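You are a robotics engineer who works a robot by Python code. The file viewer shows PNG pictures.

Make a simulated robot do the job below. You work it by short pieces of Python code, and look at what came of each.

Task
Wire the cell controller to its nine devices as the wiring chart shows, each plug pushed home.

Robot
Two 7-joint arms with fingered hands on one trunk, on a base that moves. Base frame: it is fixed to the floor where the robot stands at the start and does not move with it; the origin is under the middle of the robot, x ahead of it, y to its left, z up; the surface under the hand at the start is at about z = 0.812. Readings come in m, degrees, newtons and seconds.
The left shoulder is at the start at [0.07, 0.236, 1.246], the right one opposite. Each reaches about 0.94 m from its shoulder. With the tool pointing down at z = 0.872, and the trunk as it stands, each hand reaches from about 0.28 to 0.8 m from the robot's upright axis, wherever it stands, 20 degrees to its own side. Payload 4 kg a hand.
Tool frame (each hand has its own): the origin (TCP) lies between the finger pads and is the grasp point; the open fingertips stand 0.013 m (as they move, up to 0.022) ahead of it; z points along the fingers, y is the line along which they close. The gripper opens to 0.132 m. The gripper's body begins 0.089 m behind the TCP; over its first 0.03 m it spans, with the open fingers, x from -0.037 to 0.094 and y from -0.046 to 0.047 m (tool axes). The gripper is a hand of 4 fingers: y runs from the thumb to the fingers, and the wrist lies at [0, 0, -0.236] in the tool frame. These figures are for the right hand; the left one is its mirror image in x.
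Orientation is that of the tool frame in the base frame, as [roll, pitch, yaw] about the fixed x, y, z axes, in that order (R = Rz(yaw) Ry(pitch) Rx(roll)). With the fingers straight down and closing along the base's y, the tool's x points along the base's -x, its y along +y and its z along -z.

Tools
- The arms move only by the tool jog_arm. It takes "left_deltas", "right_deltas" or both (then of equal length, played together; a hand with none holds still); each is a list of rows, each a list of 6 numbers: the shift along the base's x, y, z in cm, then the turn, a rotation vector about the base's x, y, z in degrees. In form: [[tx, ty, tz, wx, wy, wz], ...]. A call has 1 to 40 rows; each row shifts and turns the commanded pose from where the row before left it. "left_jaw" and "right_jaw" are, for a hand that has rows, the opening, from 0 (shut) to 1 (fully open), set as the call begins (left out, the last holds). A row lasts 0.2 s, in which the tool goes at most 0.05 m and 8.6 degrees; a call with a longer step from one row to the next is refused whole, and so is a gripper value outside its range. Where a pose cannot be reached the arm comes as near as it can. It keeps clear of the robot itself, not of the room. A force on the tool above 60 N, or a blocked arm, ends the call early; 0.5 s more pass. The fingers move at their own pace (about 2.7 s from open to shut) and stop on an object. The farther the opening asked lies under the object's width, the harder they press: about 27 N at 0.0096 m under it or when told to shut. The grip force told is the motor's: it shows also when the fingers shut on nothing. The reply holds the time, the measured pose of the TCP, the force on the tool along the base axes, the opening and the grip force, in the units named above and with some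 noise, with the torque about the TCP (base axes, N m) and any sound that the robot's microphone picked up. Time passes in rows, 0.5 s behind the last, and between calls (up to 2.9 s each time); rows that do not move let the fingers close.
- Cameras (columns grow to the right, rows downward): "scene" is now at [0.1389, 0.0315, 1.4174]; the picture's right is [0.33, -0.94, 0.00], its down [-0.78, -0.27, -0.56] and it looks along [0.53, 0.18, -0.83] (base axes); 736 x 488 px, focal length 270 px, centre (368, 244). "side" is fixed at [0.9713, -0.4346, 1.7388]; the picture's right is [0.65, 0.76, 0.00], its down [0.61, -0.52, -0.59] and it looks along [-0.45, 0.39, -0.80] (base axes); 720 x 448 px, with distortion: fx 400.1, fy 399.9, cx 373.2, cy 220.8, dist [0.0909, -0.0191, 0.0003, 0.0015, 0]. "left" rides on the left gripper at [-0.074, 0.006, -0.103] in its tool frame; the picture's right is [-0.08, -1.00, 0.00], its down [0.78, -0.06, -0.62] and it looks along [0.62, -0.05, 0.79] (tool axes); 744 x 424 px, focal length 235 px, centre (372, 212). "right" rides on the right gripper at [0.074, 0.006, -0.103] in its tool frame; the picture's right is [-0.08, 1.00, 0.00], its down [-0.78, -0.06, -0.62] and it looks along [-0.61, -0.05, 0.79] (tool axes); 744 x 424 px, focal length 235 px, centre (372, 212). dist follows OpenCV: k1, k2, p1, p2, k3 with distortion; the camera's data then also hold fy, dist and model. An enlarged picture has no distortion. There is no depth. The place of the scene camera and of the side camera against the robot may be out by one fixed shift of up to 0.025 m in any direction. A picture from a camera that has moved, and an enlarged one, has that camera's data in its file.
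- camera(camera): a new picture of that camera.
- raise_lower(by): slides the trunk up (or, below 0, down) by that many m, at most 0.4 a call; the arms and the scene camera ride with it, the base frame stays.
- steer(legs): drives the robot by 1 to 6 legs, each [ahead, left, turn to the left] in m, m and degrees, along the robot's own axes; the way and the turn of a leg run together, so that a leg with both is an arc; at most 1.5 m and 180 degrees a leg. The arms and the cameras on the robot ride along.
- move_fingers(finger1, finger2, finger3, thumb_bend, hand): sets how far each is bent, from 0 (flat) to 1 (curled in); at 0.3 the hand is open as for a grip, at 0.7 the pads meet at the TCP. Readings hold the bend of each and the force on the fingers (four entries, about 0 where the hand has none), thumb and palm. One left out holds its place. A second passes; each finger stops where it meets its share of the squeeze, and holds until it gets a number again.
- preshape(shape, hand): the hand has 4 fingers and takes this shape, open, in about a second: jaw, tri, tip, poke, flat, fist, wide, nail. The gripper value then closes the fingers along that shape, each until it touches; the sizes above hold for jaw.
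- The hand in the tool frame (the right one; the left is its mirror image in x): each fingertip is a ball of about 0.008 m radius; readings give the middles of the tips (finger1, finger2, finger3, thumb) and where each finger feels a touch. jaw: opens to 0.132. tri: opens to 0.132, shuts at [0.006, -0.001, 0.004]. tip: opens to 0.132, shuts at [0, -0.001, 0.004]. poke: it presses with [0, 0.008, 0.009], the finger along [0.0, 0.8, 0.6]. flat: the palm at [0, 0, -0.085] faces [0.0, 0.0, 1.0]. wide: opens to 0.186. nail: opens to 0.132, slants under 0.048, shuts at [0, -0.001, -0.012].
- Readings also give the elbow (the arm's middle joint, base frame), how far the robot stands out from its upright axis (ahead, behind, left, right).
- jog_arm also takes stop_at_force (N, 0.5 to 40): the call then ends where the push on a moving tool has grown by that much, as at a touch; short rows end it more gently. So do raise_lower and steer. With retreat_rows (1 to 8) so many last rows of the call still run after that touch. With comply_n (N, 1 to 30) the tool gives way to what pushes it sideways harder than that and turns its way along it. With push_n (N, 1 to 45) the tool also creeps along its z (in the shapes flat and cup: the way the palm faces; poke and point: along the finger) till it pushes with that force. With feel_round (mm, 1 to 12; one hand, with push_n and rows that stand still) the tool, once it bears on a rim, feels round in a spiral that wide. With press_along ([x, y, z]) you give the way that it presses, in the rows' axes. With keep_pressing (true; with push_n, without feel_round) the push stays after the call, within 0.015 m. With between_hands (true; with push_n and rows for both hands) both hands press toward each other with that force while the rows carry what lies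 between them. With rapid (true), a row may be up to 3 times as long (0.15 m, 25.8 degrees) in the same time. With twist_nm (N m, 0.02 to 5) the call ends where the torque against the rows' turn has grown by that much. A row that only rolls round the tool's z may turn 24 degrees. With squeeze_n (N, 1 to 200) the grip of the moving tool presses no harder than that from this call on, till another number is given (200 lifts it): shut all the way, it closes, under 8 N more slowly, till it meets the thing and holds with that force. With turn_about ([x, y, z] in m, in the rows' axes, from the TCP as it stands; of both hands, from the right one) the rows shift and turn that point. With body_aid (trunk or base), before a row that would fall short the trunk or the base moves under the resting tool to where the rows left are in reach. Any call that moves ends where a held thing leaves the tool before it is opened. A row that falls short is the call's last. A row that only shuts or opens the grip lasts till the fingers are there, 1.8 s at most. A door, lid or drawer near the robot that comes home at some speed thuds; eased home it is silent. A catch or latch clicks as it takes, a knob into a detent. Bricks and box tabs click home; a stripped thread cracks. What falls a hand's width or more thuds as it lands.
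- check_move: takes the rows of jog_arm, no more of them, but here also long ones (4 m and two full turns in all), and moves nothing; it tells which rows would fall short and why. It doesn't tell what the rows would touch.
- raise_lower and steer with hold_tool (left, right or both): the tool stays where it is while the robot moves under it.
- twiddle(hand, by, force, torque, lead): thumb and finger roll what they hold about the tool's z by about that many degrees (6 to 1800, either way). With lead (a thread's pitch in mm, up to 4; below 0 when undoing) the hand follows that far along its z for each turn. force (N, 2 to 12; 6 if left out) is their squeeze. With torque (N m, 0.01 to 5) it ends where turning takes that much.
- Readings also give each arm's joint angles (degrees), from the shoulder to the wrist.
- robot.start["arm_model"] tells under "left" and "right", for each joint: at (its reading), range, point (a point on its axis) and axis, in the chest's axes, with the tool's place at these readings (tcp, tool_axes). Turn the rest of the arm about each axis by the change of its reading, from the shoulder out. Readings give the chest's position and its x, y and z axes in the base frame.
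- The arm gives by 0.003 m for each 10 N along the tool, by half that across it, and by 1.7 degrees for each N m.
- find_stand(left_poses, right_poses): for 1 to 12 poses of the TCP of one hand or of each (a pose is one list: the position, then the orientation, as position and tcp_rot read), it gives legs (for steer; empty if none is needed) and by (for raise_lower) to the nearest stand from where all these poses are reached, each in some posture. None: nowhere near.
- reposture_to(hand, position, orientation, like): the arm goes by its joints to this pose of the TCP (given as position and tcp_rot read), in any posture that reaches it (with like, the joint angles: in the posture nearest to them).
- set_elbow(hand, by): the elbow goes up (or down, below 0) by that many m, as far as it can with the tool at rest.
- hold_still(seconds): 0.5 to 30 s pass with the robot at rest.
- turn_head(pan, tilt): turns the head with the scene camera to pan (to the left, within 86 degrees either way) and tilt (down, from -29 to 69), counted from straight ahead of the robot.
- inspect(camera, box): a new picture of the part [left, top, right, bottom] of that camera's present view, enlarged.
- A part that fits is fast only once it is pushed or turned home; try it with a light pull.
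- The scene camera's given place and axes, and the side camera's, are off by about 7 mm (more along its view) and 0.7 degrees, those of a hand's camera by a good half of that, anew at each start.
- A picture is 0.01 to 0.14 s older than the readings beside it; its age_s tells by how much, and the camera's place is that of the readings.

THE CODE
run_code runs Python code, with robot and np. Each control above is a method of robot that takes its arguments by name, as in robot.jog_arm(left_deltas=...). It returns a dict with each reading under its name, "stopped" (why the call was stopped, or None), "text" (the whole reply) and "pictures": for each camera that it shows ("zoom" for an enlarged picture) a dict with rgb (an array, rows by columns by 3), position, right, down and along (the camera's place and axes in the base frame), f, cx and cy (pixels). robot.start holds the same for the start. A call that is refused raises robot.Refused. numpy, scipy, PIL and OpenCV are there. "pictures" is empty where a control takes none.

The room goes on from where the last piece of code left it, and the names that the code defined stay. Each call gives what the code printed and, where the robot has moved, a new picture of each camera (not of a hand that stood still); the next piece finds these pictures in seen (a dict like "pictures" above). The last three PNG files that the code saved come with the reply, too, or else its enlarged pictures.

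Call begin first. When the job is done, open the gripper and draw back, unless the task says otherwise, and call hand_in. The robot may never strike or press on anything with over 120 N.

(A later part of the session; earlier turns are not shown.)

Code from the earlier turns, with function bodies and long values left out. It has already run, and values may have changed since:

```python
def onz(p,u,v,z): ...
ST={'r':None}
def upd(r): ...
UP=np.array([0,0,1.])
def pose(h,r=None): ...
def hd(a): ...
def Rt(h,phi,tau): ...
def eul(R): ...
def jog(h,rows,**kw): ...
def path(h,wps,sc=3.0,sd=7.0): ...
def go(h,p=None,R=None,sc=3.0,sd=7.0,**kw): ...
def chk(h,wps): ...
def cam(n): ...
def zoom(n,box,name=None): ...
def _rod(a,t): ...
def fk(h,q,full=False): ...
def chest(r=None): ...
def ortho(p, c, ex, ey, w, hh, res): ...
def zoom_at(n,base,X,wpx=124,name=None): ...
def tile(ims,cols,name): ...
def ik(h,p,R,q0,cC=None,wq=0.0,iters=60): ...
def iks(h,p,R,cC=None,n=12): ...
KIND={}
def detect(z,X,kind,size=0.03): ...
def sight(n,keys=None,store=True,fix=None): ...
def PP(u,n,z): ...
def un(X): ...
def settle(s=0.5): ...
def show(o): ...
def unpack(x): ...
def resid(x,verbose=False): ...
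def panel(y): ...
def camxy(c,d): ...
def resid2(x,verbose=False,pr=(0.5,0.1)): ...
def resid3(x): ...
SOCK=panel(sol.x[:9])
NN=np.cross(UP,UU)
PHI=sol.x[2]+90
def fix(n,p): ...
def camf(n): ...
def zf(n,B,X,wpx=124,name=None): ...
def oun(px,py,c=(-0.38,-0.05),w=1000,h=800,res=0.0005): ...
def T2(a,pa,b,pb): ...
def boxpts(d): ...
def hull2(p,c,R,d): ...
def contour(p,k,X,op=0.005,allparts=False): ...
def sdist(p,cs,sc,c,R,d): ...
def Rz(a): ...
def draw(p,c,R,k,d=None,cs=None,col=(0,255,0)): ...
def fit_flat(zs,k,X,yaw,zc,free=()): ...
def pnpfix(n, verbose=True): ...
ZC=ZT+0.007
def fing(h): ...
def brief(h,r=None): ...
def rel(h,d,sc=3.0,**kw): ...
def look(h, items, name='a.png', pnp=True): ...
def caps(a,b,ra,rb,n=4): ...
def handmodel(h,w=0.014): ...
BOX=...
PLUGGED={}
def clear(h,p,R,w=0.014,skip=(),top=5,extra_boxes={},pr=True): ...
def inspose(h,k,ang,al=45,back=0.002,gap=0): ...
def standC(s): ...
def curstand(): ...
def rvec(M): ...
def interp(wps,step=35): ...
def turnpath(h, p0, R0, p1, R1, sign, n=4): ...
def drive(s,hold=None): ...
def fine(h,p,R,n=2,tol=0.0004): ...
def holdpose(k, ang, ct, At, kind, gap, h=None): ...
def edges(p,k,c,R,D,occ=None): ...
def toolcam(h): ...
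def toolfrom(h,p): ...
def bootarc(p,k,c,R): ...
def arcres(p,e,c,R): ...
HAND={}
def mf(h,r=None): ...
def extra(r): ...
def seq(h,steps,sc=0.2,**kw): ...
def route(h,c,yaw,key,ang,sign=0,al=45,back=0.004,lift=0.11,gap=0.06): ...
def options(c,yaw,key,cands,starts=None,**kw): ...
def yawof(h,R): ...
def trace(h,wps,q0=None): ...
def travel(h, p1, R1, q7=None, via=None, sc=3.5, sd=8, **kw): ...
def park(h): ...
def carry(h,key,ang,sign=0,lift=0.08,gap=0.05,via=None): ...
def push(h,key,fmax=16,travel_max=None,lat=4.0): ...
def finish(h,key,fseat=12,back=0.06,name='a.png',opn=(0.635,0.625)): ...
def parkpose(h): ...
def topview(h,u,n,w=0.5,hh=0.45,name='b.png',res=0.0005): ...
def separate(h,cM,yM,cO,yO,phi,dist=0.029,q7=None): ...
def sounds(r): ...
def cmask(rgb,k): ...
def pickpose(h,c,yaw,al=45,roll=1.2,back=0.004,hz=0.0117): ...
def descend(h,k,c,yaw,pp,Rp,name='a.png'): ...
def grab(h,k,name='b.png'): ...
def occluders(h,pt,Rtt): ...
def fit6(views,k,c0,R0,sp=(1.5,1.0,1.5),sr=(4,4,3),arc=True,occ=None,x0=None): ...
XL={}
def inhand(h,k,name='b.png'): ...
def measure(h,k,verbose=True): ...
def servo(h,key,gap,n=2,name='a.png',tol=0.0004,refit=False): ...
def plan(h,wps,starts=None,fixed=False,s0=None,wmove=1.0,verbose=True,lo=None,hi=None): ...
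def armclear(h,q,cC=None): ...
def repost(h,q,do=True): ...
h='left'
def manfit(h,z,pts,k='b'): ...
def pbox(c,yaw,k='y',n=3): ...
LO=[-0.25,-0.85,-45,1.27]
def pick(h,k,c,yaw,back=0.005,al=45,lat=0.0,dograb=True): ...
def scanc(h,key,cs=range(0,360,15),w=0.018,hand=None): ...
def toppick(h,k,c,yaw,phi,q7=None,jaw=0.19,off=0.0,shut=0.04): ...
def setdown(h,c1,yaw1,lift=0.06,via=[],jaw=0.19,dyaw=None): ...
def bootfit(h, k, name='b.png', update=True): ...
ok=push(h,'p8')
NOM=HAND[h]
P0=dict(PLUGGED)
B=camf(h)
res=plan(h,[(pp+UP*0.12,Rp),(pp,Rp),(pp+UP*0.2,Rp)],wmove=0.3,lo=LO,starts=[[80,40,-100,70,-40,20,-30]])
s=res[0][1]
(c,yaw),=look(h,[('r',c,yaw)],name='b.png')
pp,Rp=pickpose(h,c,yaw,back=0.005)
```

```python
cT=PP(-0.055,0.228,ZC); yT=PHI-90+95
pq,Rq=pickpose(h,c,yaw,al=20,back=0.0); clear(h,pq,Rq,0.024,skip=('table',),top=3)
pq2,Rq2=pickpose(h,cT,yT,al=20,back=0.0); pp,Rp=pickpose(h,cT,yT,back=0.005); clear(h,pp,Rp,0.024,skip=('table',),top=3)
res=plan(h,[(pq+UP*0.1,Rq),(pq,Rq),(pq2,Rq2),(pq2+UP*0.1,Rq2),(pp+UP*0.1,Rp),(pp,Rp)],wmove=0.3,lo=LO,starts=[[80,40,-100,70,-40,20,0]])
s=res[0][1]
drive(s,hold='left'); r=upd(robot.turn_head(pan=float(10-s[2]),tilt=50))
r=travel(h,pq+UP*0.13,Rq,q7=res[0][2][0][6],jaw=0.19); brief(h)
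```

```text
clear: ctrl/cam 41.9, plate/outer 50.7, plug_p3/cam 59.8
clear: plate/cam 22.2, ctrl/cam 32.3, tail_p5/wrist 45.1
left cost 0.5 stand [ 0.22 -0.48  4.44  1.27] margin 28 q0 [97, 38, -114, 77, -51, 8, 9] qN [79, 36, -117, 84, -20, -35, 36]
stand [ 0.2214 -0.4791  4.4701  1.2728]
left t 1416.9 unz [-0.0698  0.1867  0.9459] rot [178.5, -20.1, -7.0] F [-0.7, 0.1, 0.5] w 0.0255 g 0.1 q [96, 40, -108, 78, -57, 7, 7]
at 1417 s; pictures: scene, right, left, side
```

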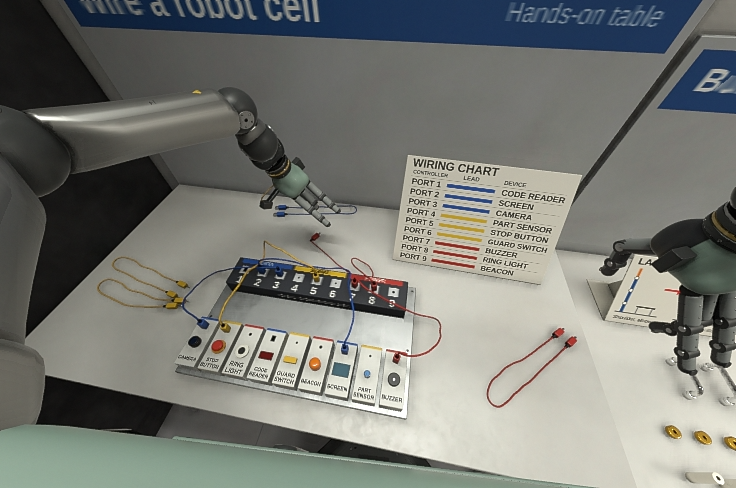

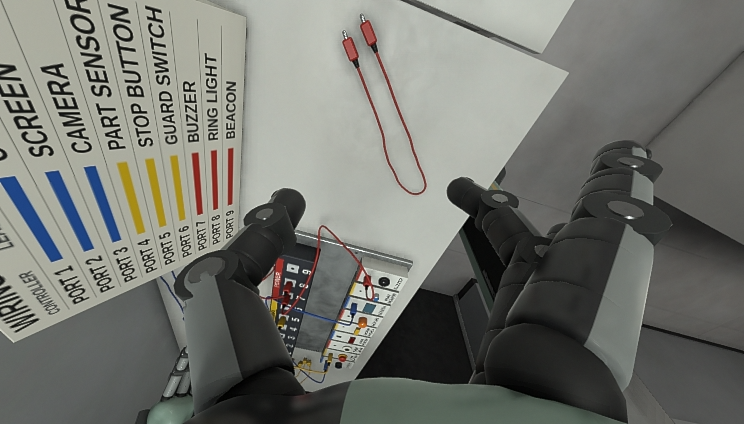

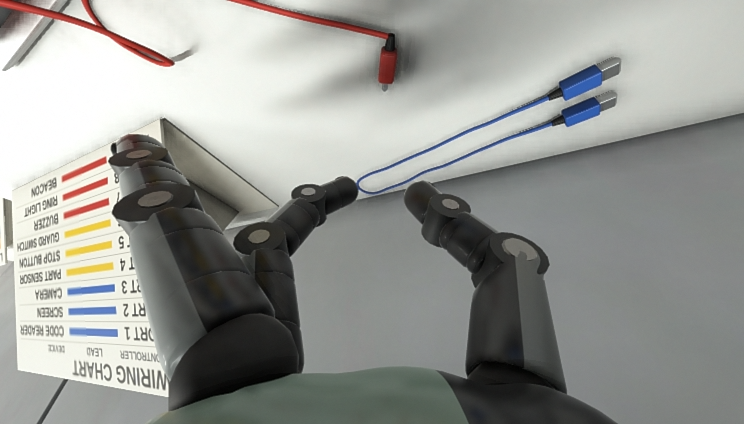

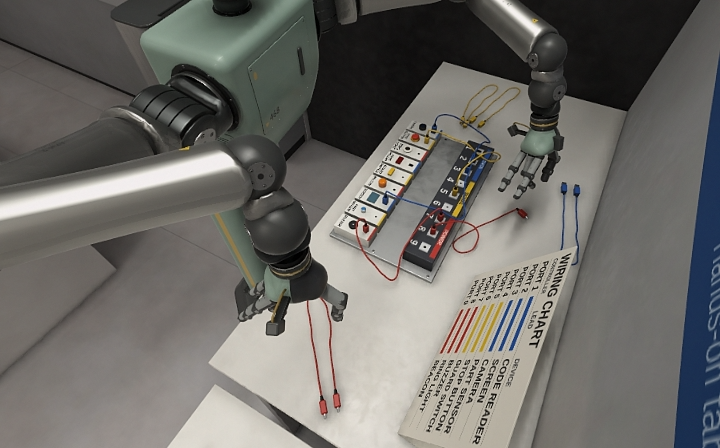

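```python
def shift(h,k,c,yaw,cT,yT,al=20,lift=0.02,via=[]):
    ok=pick(h,k,c,yaw,back=0.0,al=al)
    if not ok or ST['r'][h+'_grip_force']<5: return False
    pa,Ra=pose(h); d=(yT-yaw+180)%360-180; p1,R1=pickpose(h,cT,yT,al=al,back=0.0)
    w=[(pa+UP*lift,Ra)]+[(v,None) for v in via]; a=w[-1][0]; b=p1+UP*(0.03+lift)
    w+=[(a+(b-a)*s,Rz(d*s)@Ra) for s in np.linspace(0,1,5)[1:]]+[(p1+UP*0.008,R1)]
    r=jog(h,path(h,w,sc=1.2,sd=5))
    r=jog(h,[[0,0,-0.12,0,0,0]]*11,stop_at_force=2.5); settle(); print('down dz',round((pose(h)[0][2]-p1[2])*1000,1))
    r=jog(h,[[0,0,0.06,0,0,0]]); r=upd(robot.move_fingers(finger2=0.635,thumb_bend=0.62,hand=h)); r=rel(h,UP*0.11,sc=1.5)
    r=upd(robot.preshape(shape='tip',hand=h)); brief(h); return True
ok=shift(h,'r',c,yaw,cT,yT)
if ok:
    (c,yaw),=look(h,[('r',cT,yT)],name='b.png',pnp=False)
```

```text
r [-0.0672  0.191   0.8073] yaw -6.7 panel 61.9 err 0.23
seen off [-0.6  1.8 -2.8 -0.2 -0.  -1.3] lateral fix 0.1 height 22.2
   >> stopped in row 13 (left hand): the force on the tool changed by as much as was asked; the commanded pose now lies on the row's line, as far along as the tool got
touch dz mm 0.0
F [ 0.2 -0.5  1.8] [0.0, 0.0, 0.0, 0.0, 2.3, 0.0] [None, None, None, [-0.0062, -0.0249, 0.0147]]
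ok True
tip w 0.0098 g 12.6 [[-0.0226, 0.0779, 0.0027], [0.0004, 0.0124, 0.005], [0.0229, 0.0782, 0.0042], [0.0002, -0.0143, 0.0024]] [0.26, 0.68, 0.25, 0.66] [0.0, 11.8, 0.0, 0.0, 11.6, 0.0]
tip w 0.0098 g 12.4 [[-0.0226, 0.0779, 0.0027], [0.0004, 0.0124, 0.005], [0.0229, 0.0782, 0.0042], [0.0002, -0.0143, 0.0024]] [0.26, 0.68, 0.25, 0.66] [0.0, 11.8, 0.0, 0.0, 11.7, 0.1]
fingers w 0.1052 g 11.7 [[-0.0234, 0.1033, -0.0122], [0.0004, 0.0124, 0.005], [0.023, 0.1031, -0.0124], [0.0002, -0.0143, 0.0024]] [0.01, 0.68, 0.01, 0.66] [0.0, 11.7, 0.1, 0.0, 11.6, 0.0]
fit [-1.2 -0.3 -3.8 -2.1 -8.5 -0.6] pinch in plug axes [ 2.4 -0.4  8.3]
left t 1435.8 unz [-0.0668  0.1901  0.845 ] rot [178.8, -20.0, -6.2] F [0.4, -0.2, 0.5] w 0.1052 g 11.7 q [85, 36, -108, 70, -49, 3, 4]
   >> stopped in row 8 (left hand): the force on the tool changed by as much as was asked; the commanded pose now lies on the row's line, as far along as the tool got
down dz 0.9
left t 1446.3 unz [-0.0543  0.2275  0.9266] rot [178.9, -20.2, 26.8] F [0.0, -0.7, -0.5] w 0.0518 g 0.1 q [89, 29, -98, 67, -65, -10, 38]
r [-0.0544  0.2218  0.8073] yaw 25.7 panel 94.3 err 0.05
at 1447 s; pictures: scene, left, side, c.png, a.png, b.png
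```

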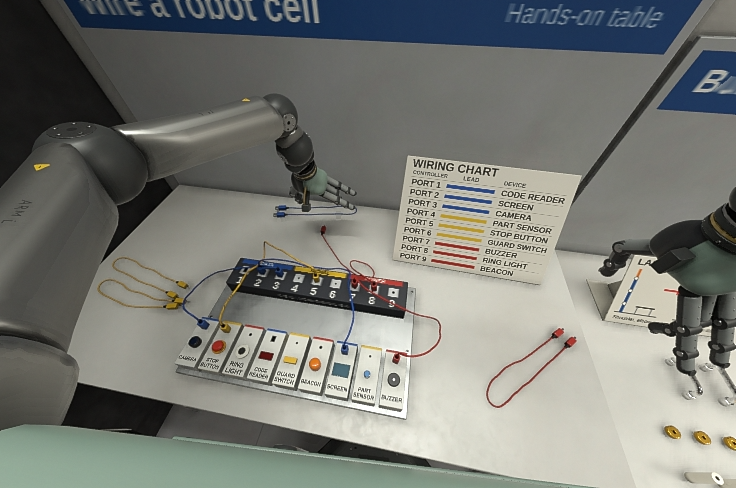

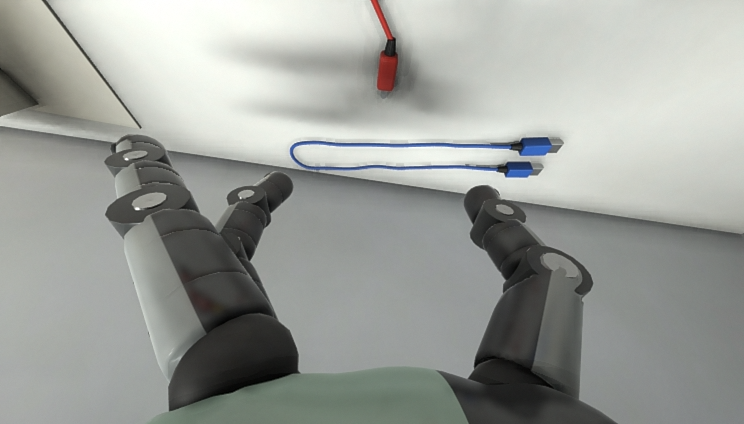

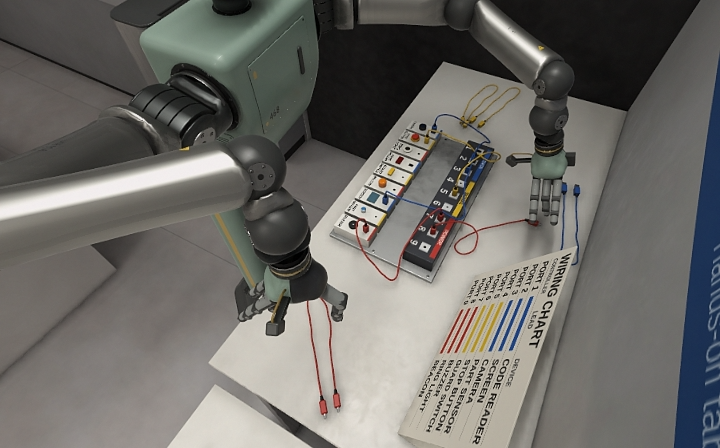

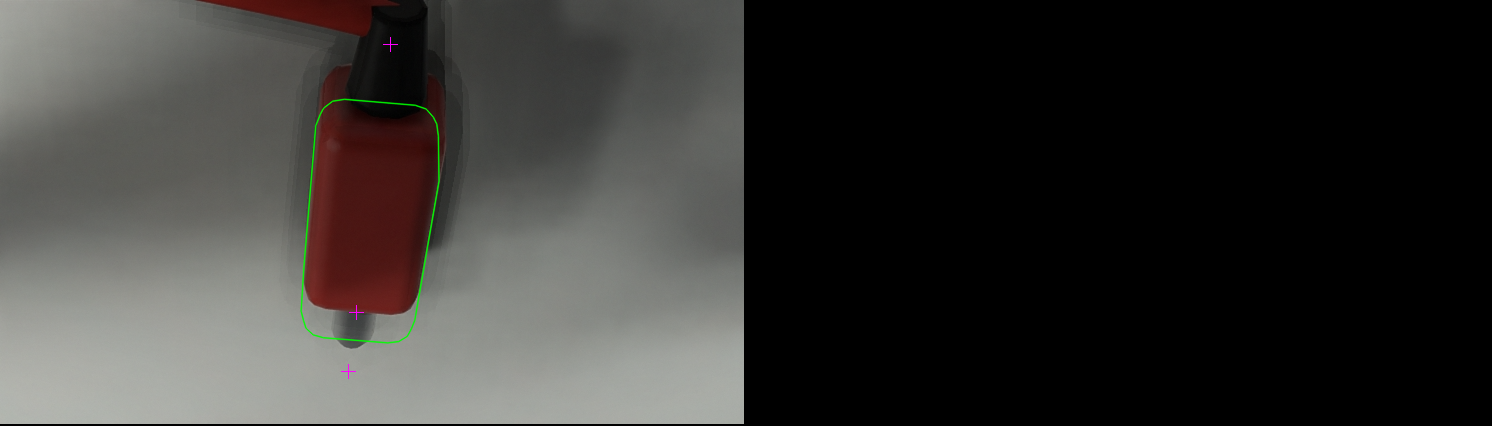

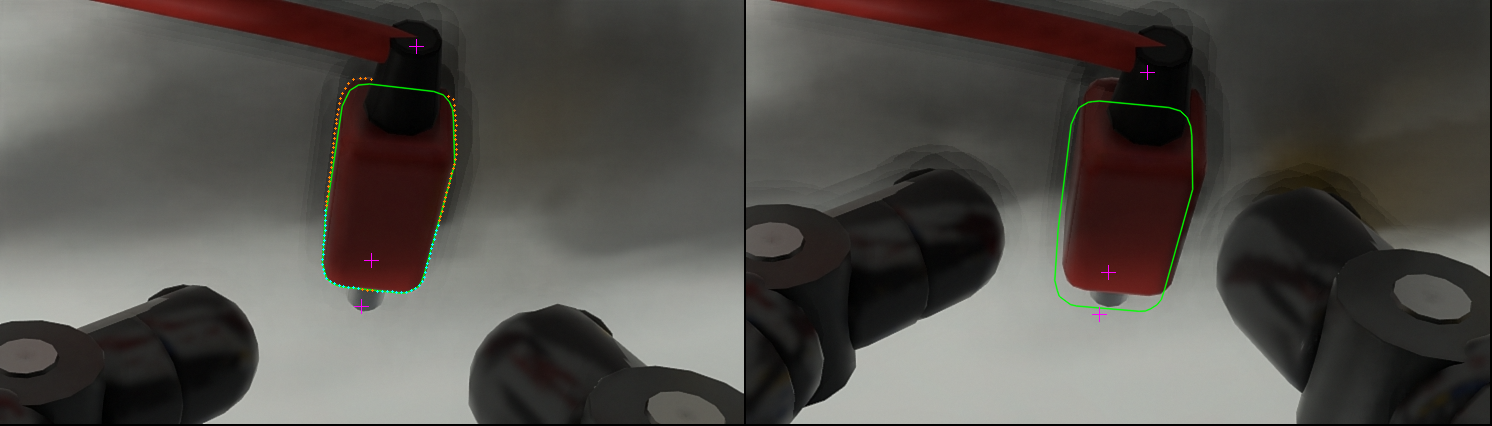

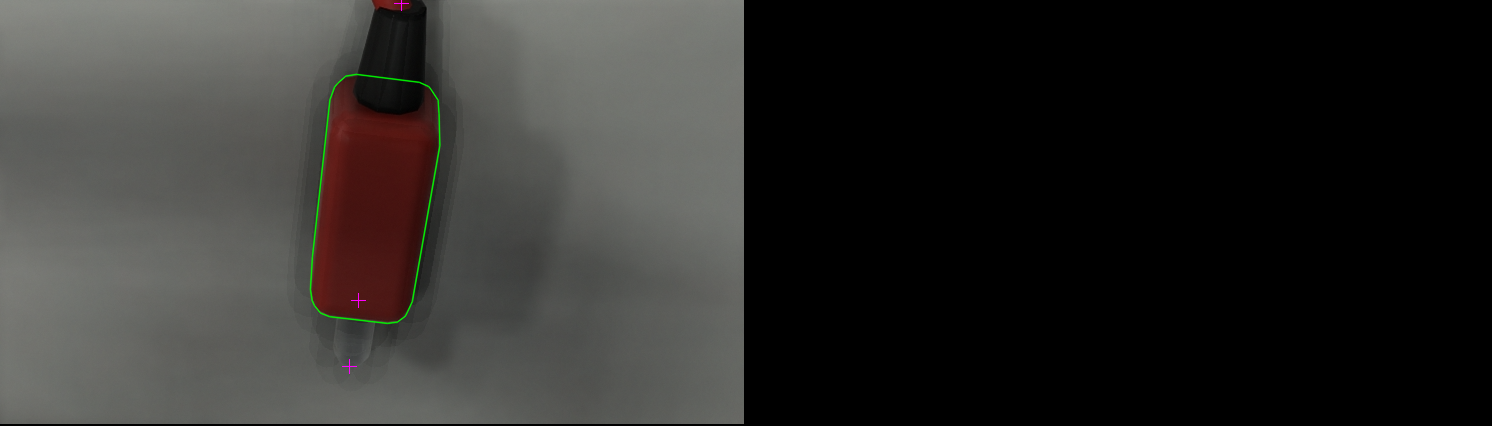

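```python
def look(h,items,name='a.png',pnp=True):
    ap=pnpfix(h)[0] if pnp else (lambda p:p); B=ap(camf(h)); out=[];ims=[]
    for k,X,yaw in items:
        X0=X; z=ap(zf(h,B,X)); cs,sc,ce=contour(z,k,X); X=onz(z,*ce,ZC); z=ap(zf(h,B,X))
        best=None
        for Xi,dy in ((X,-25),(X,0),(X,25),(X0,0),(X-hd(yaw)*0.004,0),(X+hd(yaw)*0.004,0)):
            f=fit_flat([z],k,Xi,yaw+dy,ZC)
            if best is None or f[3]<best[3]: best=f
        c,y,d,e=best; out.append((c,y)); print(k,un(c),'yaw',round(y,1),'panel',round((y-PHI+90)%360,1),'err',round(e,2)); ims.append(draw(z,c,Rz(y),k))
    tile(ims,2,name); return out
pp,Rp=pickpose(h,c,yaw,back=0.005); clear(h,pp,Rp,0.024,skip=('table',),top=3)
r=travel(h,pp+UP*0.12,Rp,jaw=0.18); brief(h)
ok=pick(h,'r',c,yaw)
```

```text
clear: plate/cam 17.6, ctrl/cam 25.8, tail_p5/wrist 41.6
left t 1448.7 unz [-0.0532  0.2131  0.935 ] rot [178.0, -45.1, 26.7] F [0.4, -1.2, 0.5] w 0.0797 g 0.0 q [84, 45, -101, 97, -40, -38, 37]
r [-0.0534  0.2242  0.8073] yaw 26.0 panel 94.6 err 0.08
seen off [-0.2  0.8 -0.1  0.1 -0.2 -0.1] lateral fix 0.5 height 20.8
   >> stopped in row 12 (left hand): the force on the tool changed by as much as was asked; the commanded pose now lies on the row's line, as far along as the tool got
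touch dz mm -0.1
F [-0.5 -0.2  1.3] [0.0, 0.0, 0.1, 0.1, 1.6, 0.1] [None, None, None, [-0.0063, -0.024, 0.0147]]
ok True
tip w 0.0115 g 12.2 [[-0.0228, 0.0872, -0.0014], [0.0003, 0.0134, 0.0038], [0.0235, 0.0775, 0.0043], [0.0, -0.013, 0.0029]] [0.15, 0.68, 0.27, 0.67] [0.0, 11.7, 0.1, 0.1, 11.7, 0.0]
tip w 0.0115 g 11.8 [[-0.0228, 0.0872, -0.0014], [0.0003, 0.0134, 0.0038], [0.0235, 0.0775, 0.0043], [0.0, -0.013, 0.0029]] [0.15, 0.68, 0.27, 0.67] [0.0, 11.7, 0.0, 0.0, 11.6, 0.0]
fingers w 0.1054 g 11.8 [[-0.0227, 0.104, -0.0122], [0.0003, 0.0134, 0.0038], [0.0237, 0.1036, -0.0135], [0.0, -0.013, 0.0029]] [0.0, 0.68, 0.0, 0.67] [0.0, 11.6, 0.0, 0.0, 11.7, 0.0]
fit [-0.3 -2.2  0.3 -0.2 -1.   0.5] pinch in plug axes [-4.6  1.8  4.5]
left t 1468.4 unz [-0.0526  0.2168  0.8442] rot [178.1, -45.1, 27.1] F [0.3, 0.7, -0.4] w 0.1054 g 11.8 q [75, 41, -104, 88, -25, -38, 29]
at 1468 s; pictures: scene, left, side, c.png, a.png, b.png
```

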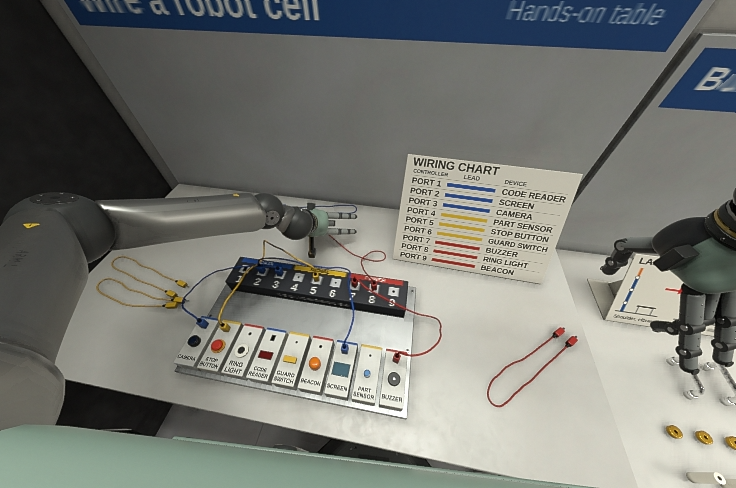

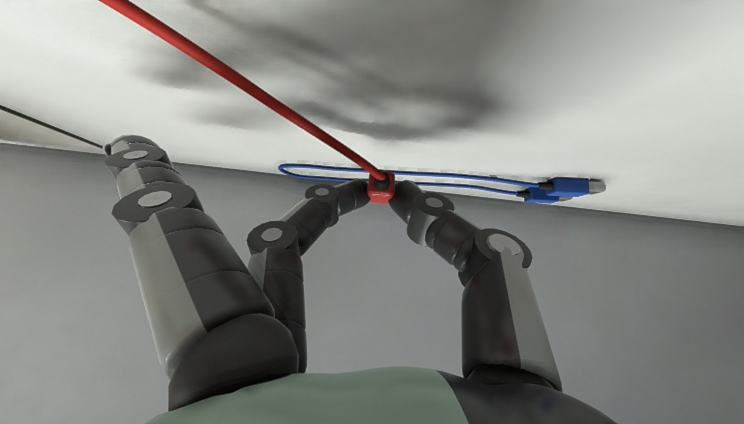

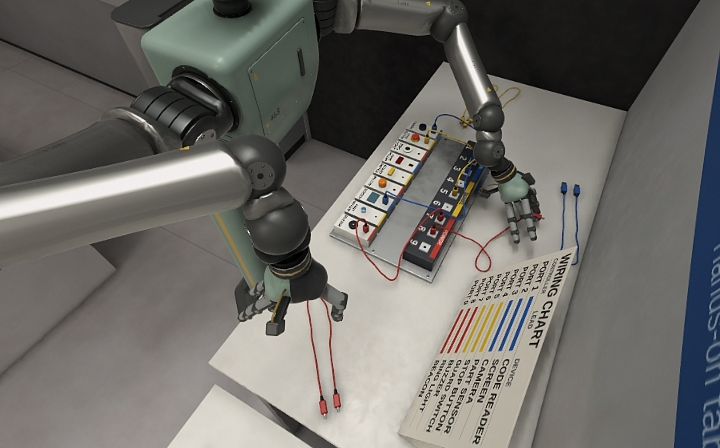

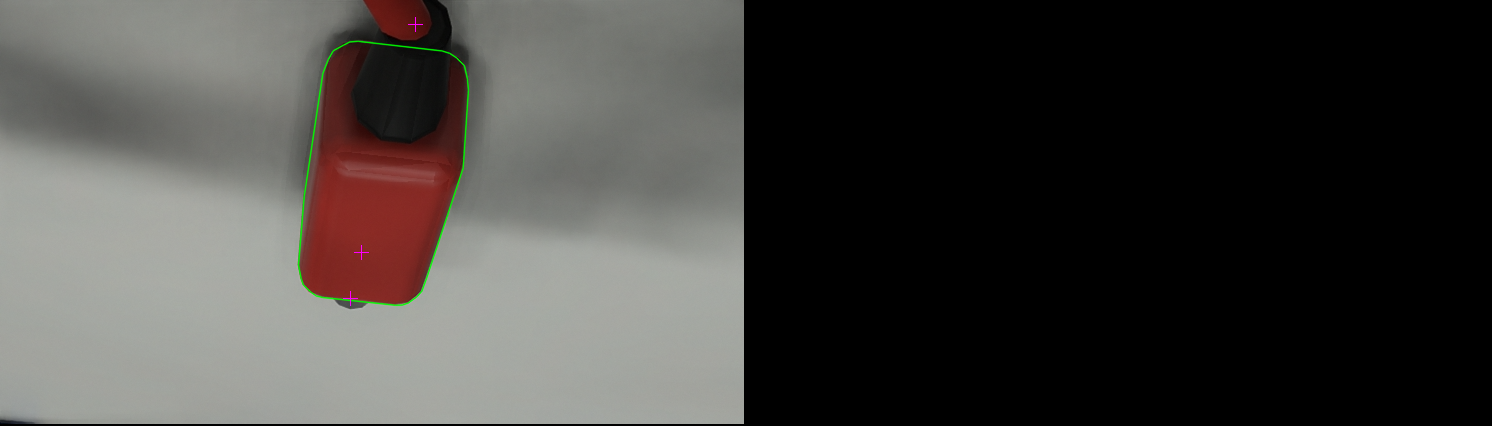

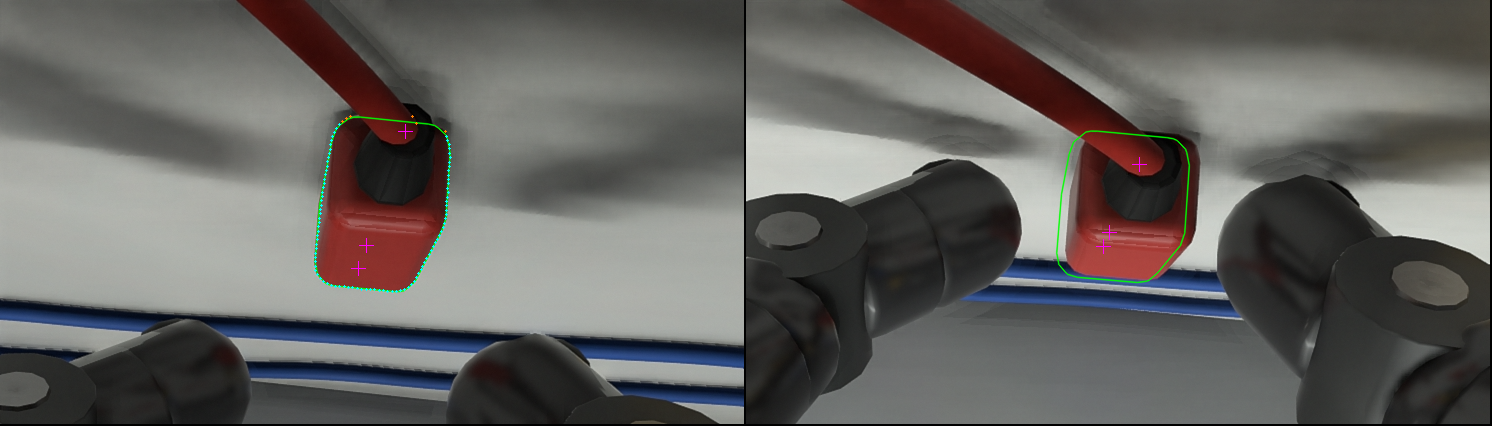

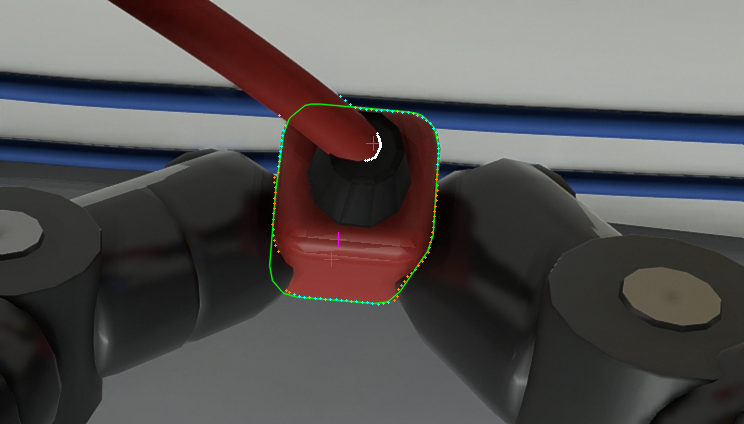

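```python
p0,R0=pose(h); go(h,p0+UP*0.14,R0,sc=1.5); p0,R0=pose(h)
scanc(h,'d3',[340,350,0,10,20,30,40,105,110,115,120,130])
PL={}
for a in (5,115):
    pi_,Ri=holdpose('d3',a,*HAND[h],'r',0.0,h)
    w=[(p0,R0)]+turnpath(h,p0,R0,PP(-0.06,-0.08,1.05),Ri,-1,4)+[(pi_,Ri)]
    print(a); PL[a]=plan(h,w,starts=[[80,40,-100,90,-40,-38,30],[20,30,-30,90,0,-40,-20]],wmove=0.3,lo=LO)
    plan(h,[(pi_+UP*0.15,Ri),(pi_,Ri)],starts=[[20,20,-30,90,0,-60,110],[40,20,-70,90,0,-60,140]],wmove=0.3,lo=LO)
```

```text
d3 340:tail_d1/palm 2 | 350:feat3/ttip 4 | 0:feat3/ttip 4 | 10:feat3/ttip 3 | 20:tail_d1/palm 3 | 30:tail_d2/fing -3 | 40:tail_d2/fing -5 | 105:feat1/outer 4 | 110:feat2/outer 10 | 115:feat3/ftip 9 | 120:feat3/ftip 8 | 130:feat3/ftip 8
5
left cost 0.5 stand [ 0.29 -0.52 25.13  1.29] margin 29 q0 [95, 9, -118, 61, -30, -9, 37] qN [85, 48, -117, 78, -47, 48, 106]
left cost 9.1 stand [ -0.12  -0.76 -45.     1.45] margin 0 q0 [45, 27, -10, 29, 4, -40, -48] qN [38, -9, 106, 84, -21, -102, -26]
left cost 0.1 stand [ 0.14 -0.61 16.01  1.28] margin 32 q0 [93, 55, -100, 100, -52, 37, 134] qN [78, 48, -106, 89, -41, 33, 124]
left cost 0.1 stand [ 0.1  -0.59  4.88  1.36] margin 30 q0 [57, 69, -71, 111, -54, 21, 131] qN [46, 59, -77, 93, -44, 19, 116]
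115
left cost 0.8 stand [ 0.28 -0.52 22.37  1.45] margin 23 q0 [69, 7, -101, 42, -21, -14, 11] qN [5, 45, -64, 103, 31, -46, 139]
left cost 0.8 stand [ 0.29 -0.54 19.8   1.45] margin 22 q0 [59, 11, -72, 42, -23, -23, -15] qN [-1, 44, -54, 103, 29, -45, 137]
left cost 0.1 stand [ 0.2  -0.69 25.36  1.36] margin 31 q0 [29, 21, -55, 112, 22, -84, 124] qN [23, 20, -61, 94, 25, -63, 129]
left cost 0.1 stand [ 0.21 -0.71 13.88  1.4 ] margin 31 q0 [20, 32, -47, 113, 23, -79, 129] qN [16, 28, -54, 92, 26, -58, 134]
at 1472 s; pictures: scene, left, side
```

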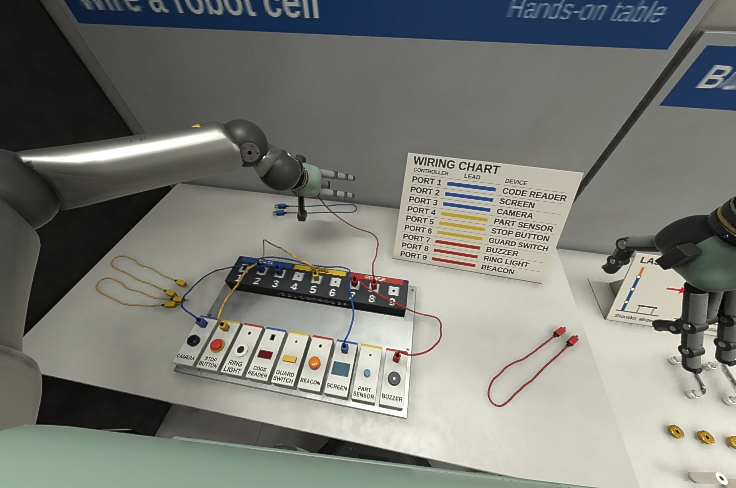

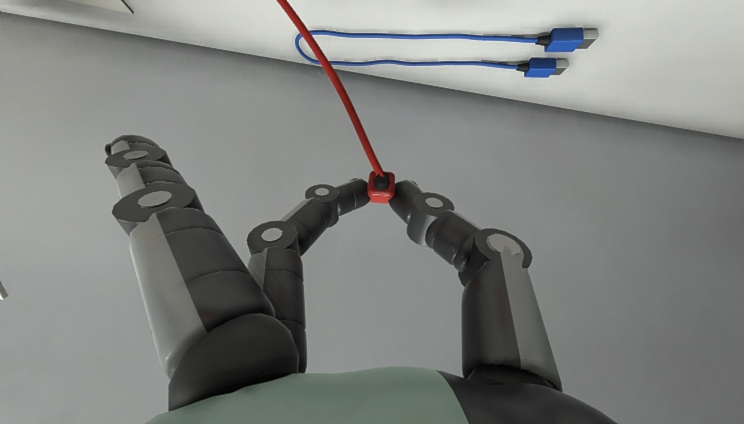

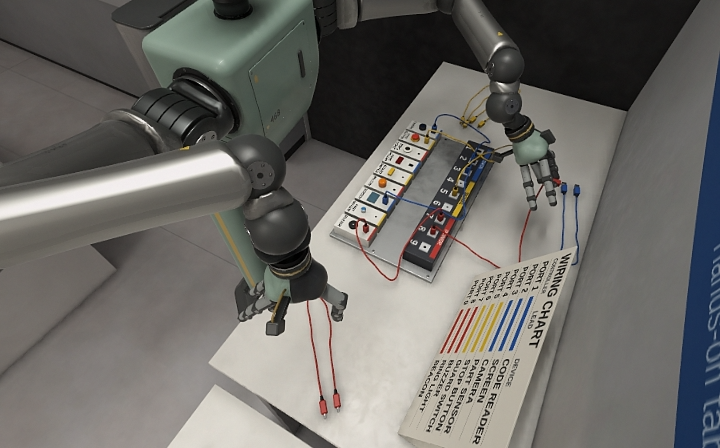

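```python
Rm=Rt(h,PHI-90+0,15)
w=[(p0+UP*0.08,R0)]+turnpath(h,p0+UP*0.08,R0,PP(-0.04,0.04,1.12),Rm,-1,3)
r=jog(h,path(h,w,sc=1.5,sd=5)); brief(h)
drive([0.22,-0.64,22,1.42],hold='left'); brief(h); print(un(np.array(ST['r']['left_elbow'])))
r=upd(robot.turn_head(pan=-2,tilt=46))
pi_,Ri=holdpose('d3',115,*HAND[h],'r',0.0,h)
p0,R0=pose(h); w=turnpath(h,p0,R0,PP(-0.09,-0.12,1.04),Ri,-1,4)
tr=trace(h,w); print([(t[0].round().astype(int).tolist(),round(t[2])) for t in tr[::2]],tr[-1][0].round())
chk(h,w)
```

```text
left t 1477.3 unz [-0.0402  0.0412  1.1186] rot [-179.9, 15.1, 111.4] F [0.2, 0.6, -0.8] w 0.1054 g 11.5 q [127, 44, -118, 97, -73, 36, 140]
   >> cut short: leg 2
stand [ 0.2201 -0.6366  7.6713  1.4179]
left t 1485.1 unz [-0.0382  0.0436  1.1179] rot [-180.0, 15.1, 111.3] F [0.5, 0.4, 0.5] w 0.1054 g 11.2 q [101, 10, -131, 40, -62, 49, 122]
[-0.1064 -0.2712  1.4621]
[([100, 8, -133, 37, -61, 52, 121], 14), ([97, 30, -105, 73, -67, 8, 156], 16), ([68, 38, -64, 92, -84, -32, 172], 0), ([19, -10, 16, 109, -84, -100, 143], 0), ([15, 44, -40, 123, -12, -83, 168], 4)] [ 15.  44. -40. 123. -12. -83. 168.]
left hand would fall short: row 4, 5, 6, 7, 8 (row 4: joint 5, 7 at its end (1 is at the shoulder); short by 0.015 m and 10.0 degrees; another posture of the arm reaches the last pose; with body_aid the robot looks for a place from which the rows are in reach)
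left fingertips at the last pose, as now bent (base frame): [[0.324, 0.325, 1.067], [0.387, 0.26, 1.038], [0.302, 0.302, 1.034], [0.405, 0.241, 1.038]]
at 1486 s; pictures: scene, right, left, side
```

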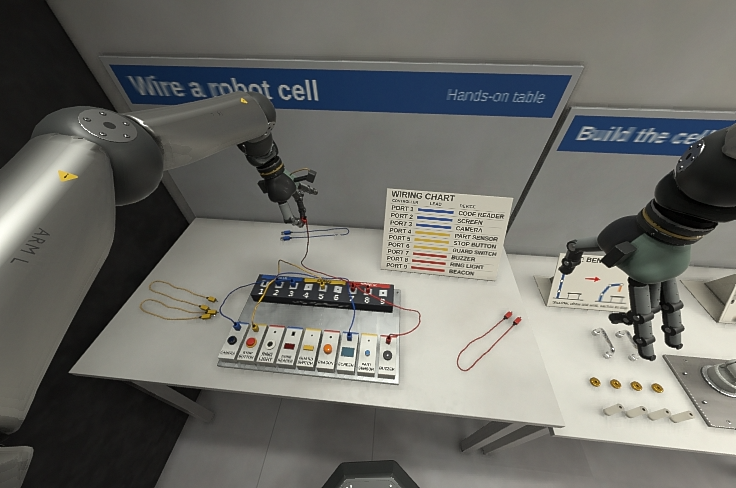

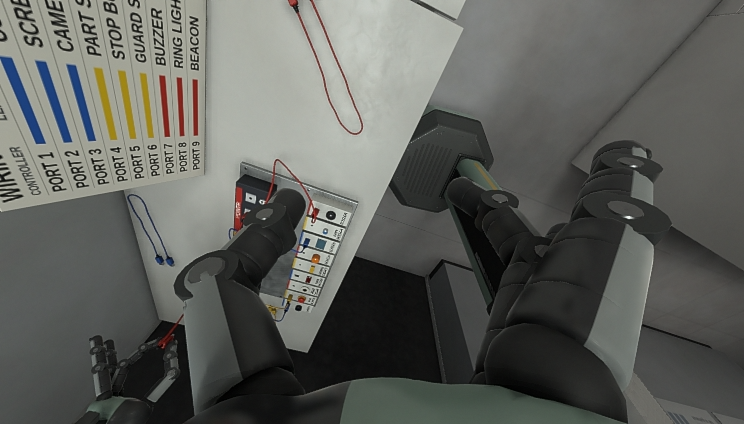

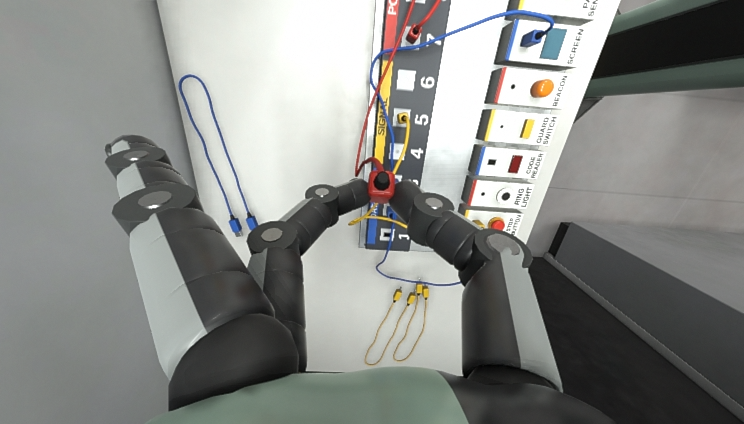

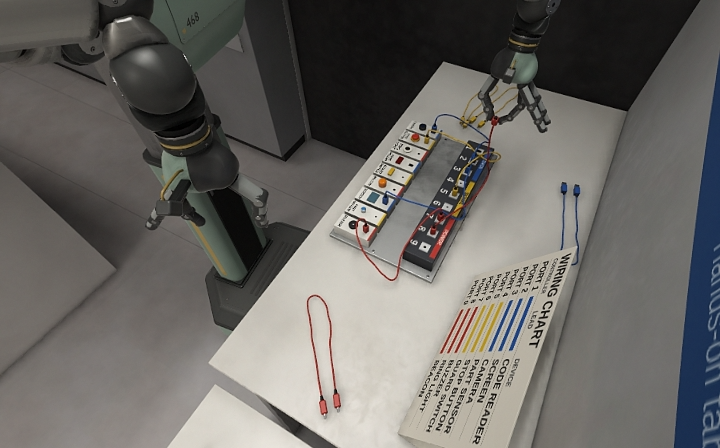

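```python
r=go(h,PP(-0.07,-0.07,1.06),Rt(h,PHI-90+30,45),sc=1.5,sd=4); brief(h)
drive([0.22,-0.64,20,1.42],hold='left'); brief(h)
r=go(h,None,Rt(h,PHI-90+55,45),sc=1.5,sd=4); brief(h); print(un(np.array(ST['r']['left_elbow'])))
r=upd(robot.set_elbow(hand=h,by=-0.25)); extra(r); brief(h); print(un(np.array(ST['r']['left_elbow'])))
p0,R0=pose(h); w=turnpath(h,p0,R0,PP(-0.09,-0.13,1.02),Ri,-1,4)
tr=trace(h,w); print([(t[0].round().astype(int).tolist(),round(t[2])) for t in tr[::2]],tr[-1][0].round())
chk(h,w)
```

```text
left t 1489.4 unz [-0.0711 -0.0743  1.0609] rot [-180.0, 45.0, 141.5] F [-0.3, 0.1, -0.2] w 0.1054 g 11.7 q [78, 61, -97, 94, -36, 18, 149]
stand [ 0.2184 -0.637  19.9109  1.4197]
left t 1491.7 unz [-0.0684 -0.0706  1.0604] rot [179.9, 45.0, 141.5] F [0.1, -0.2, 0.3] w 0.1054 g 11.5 q [80, 41, -98, 82, -38, 22, 147]
left t 1493.5 unz [-0.0694 -0.0727  1.0617] rot [179.8, 45.1, 166.0] F [-0.7, -0.4, 0.0] w 0.1054 g 11.0 q [74, 47, -92, 99, -33, -6, 168]
[-0.3282 -0.5022  1.3479]
   >> left hand out of reach, approached as far as the arm can: row 1
left t 1495.9 unz [-0.067  -0.071   1.0605] rot [179.9, 45.0, 166.0] F [0.5, 0.7, 0.6] w 0.1054 g 11.7 q [29, 14, -7, 90, -83, -40, 134]
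[-0.1694 -0.5043  1.1398]
[([31, 20, -15, 90, -77, -34, 137], 7), ([20, 19, -18, 107, -63, -61, 155], 17), ([28, 34, -60, 113, 8, -79, 151], 21)] [ 28.  34. -60. 113.   8. -79. 151.]
every row is in reach
left fingertips at the last pose, as now bent (base frame): [[0.316, 0.323, 1.046], [0.379, 0.258, 1.017], [0.294, 0.301, 1.013], [0.397, 0.239, 1.018]]
at 1496 s; pictures: scene, right, left, side
```

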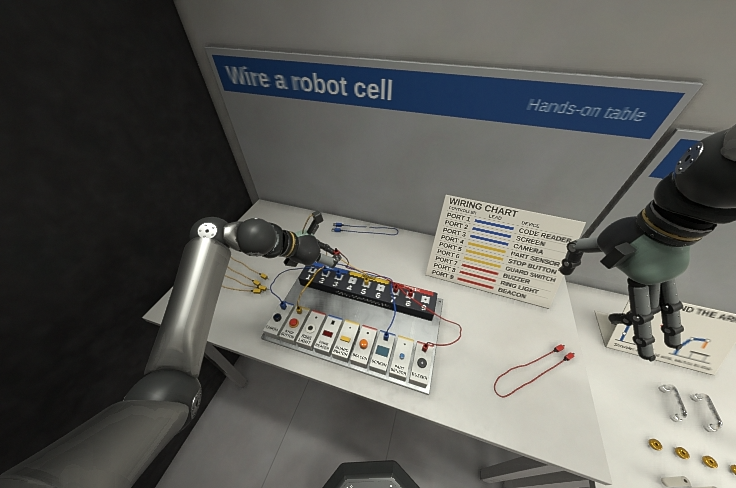

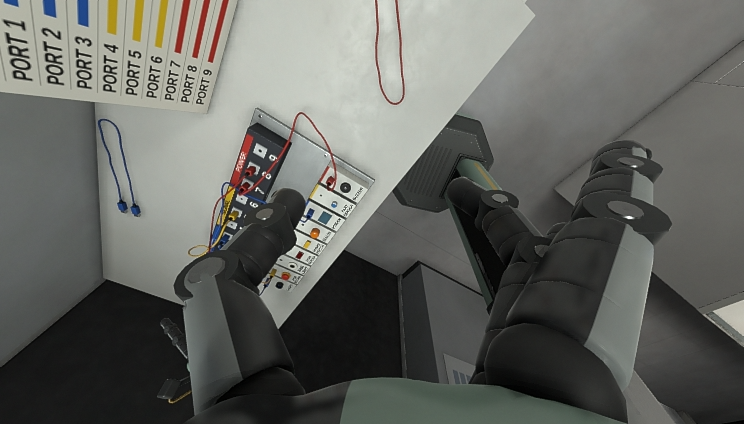

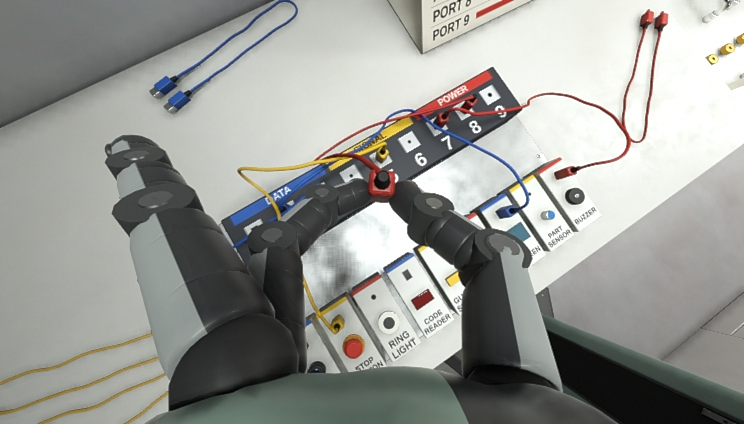

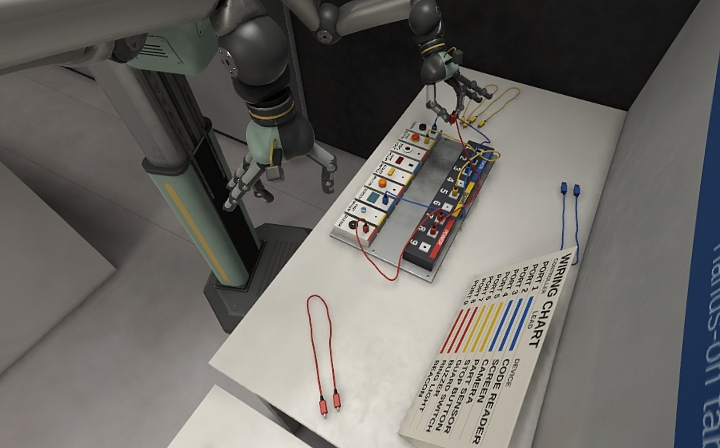

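```python
r=jog(h,path(h,w+[(pi_+UP*0.07+NN*0.008,Ri)],sc=1.2,sd=4)); settle(1); brief(h)
XL[h]=None
o=measure(h,'r'); print(o[4].round(2))
bootfit(h,'r')
```

```text
left t 1502.0 unz [-0.1118 -0.1609  0.9391] rot [179.2, 45.9, -134.7] F [0.6, -0.1, -0.2] w 0.1053 g 10.8 q [26, 39, -71, 108, 23, -68, 147]
pnp left 3 shift(u,n,z) mm [-0.21 -0.69  0.29] rot [-0.04  0.03  0.01]
[-0.08  0.36 -0.7  -1.   -0.36  0.42]
boot [-0.42  0.12  0.17  1.06 -0.08  1.51] axis [ 0.724 -0.042  0.688] n 90
at 1502 s; pictures: scene, left, side, b.png
```

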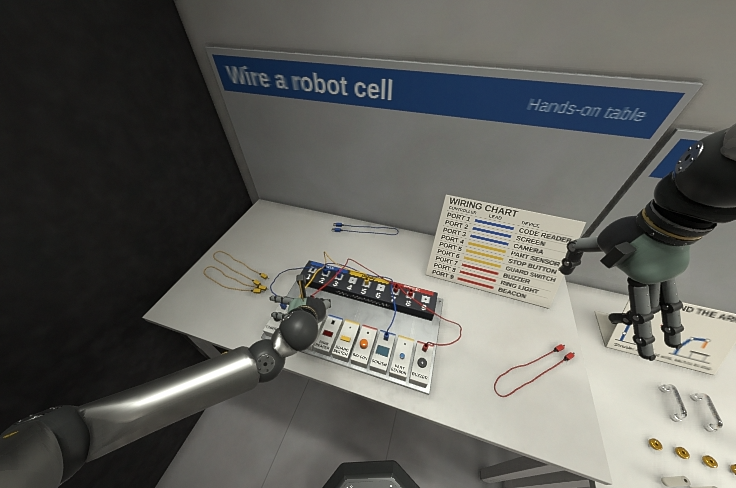

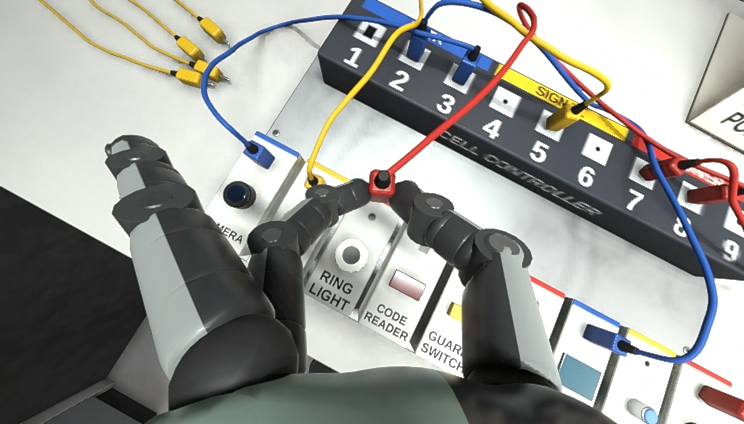

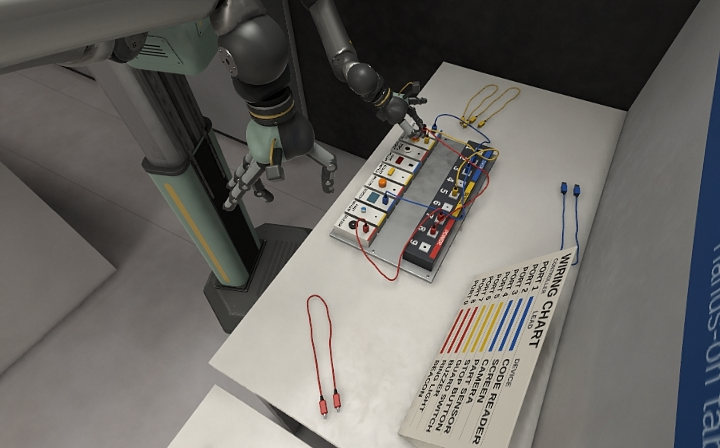

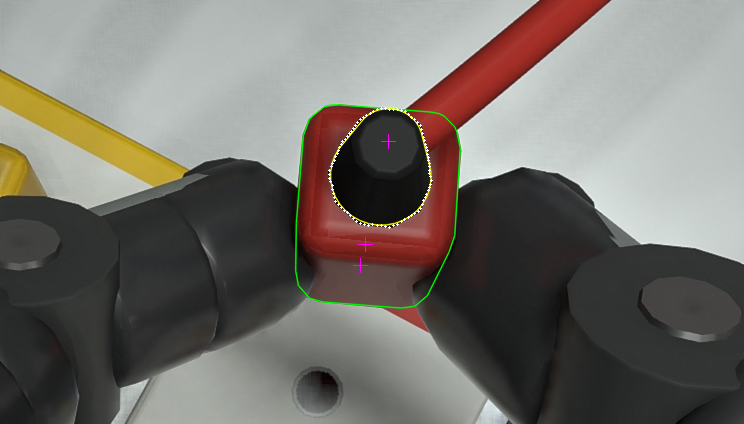

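```python
p1,R1=holdpose('d3',115,*HAND[h],'r',0.0,h); clear(h,p1,R1,0.02,skip=('dev3',),top=7)
r=jog(h,path(h,[(p1+UP*0.026,R1)],sc=0.6,sd=3),stop_at_force=4); settle()
bootfit(h,'r')
e=servo(h,'d3',0.004,n=3); brief(h)
B=camf('side'); zf('side',B,SOCK['d2']+UP*0.015-NN*0.02,90,'c.png')
```

```text
clear: dev2/outer 7.1, dev1/outer 8.4, feat3/ftip 9.2, dev4/ttip 10.6, feat2/outer 12.7, feat3/fing 14.9, feat2/fing 15.3
boot [-0.27  0.17  0.1   0.1   0.1   0.92] axis [ 0.722 -0.058  0.689] n 81
pnp left 3 shift(u,n,z) mm [ 0.55  0.24 -0.85] rot [-0.01  0.03  0.02]
pts 3 fit [0. 0. 0. 0. 0. 0.] tip err mm [ 1.38  0.14 17.58] tilt u,n [1.  0.5] twist 0
pts 4 fit [0. 0. 0. 0. 0. 0.] tip err mm [-0.47 -0.54  3.74] tilt u,n [-0.3 -0. ] twist 0
pts 4 fit [0. 0. 0. 0. 0. 0.] tip err mm [-0.17  0.7   3.92] tilt u,n [-0.2  0. ] twist 0
pts 4 fit [0. 0. 0. 0. 0. 0.] tip err mm [ 0.02 -0.32  4.05] tilt u,n [0.2 0.1] twist 0
left t 1508.8 unz [-0.1088 -0.1693  0.8822] rot [175.6, 46.2, -138.8] F [-0.2, 0.1, 0.4] w 0.1053 g 10.9 q [27, 36, -79, 99, 29, -62, 146]
at 1509 s; pictures: scene, left, side, b.png, a.png, c.png
```

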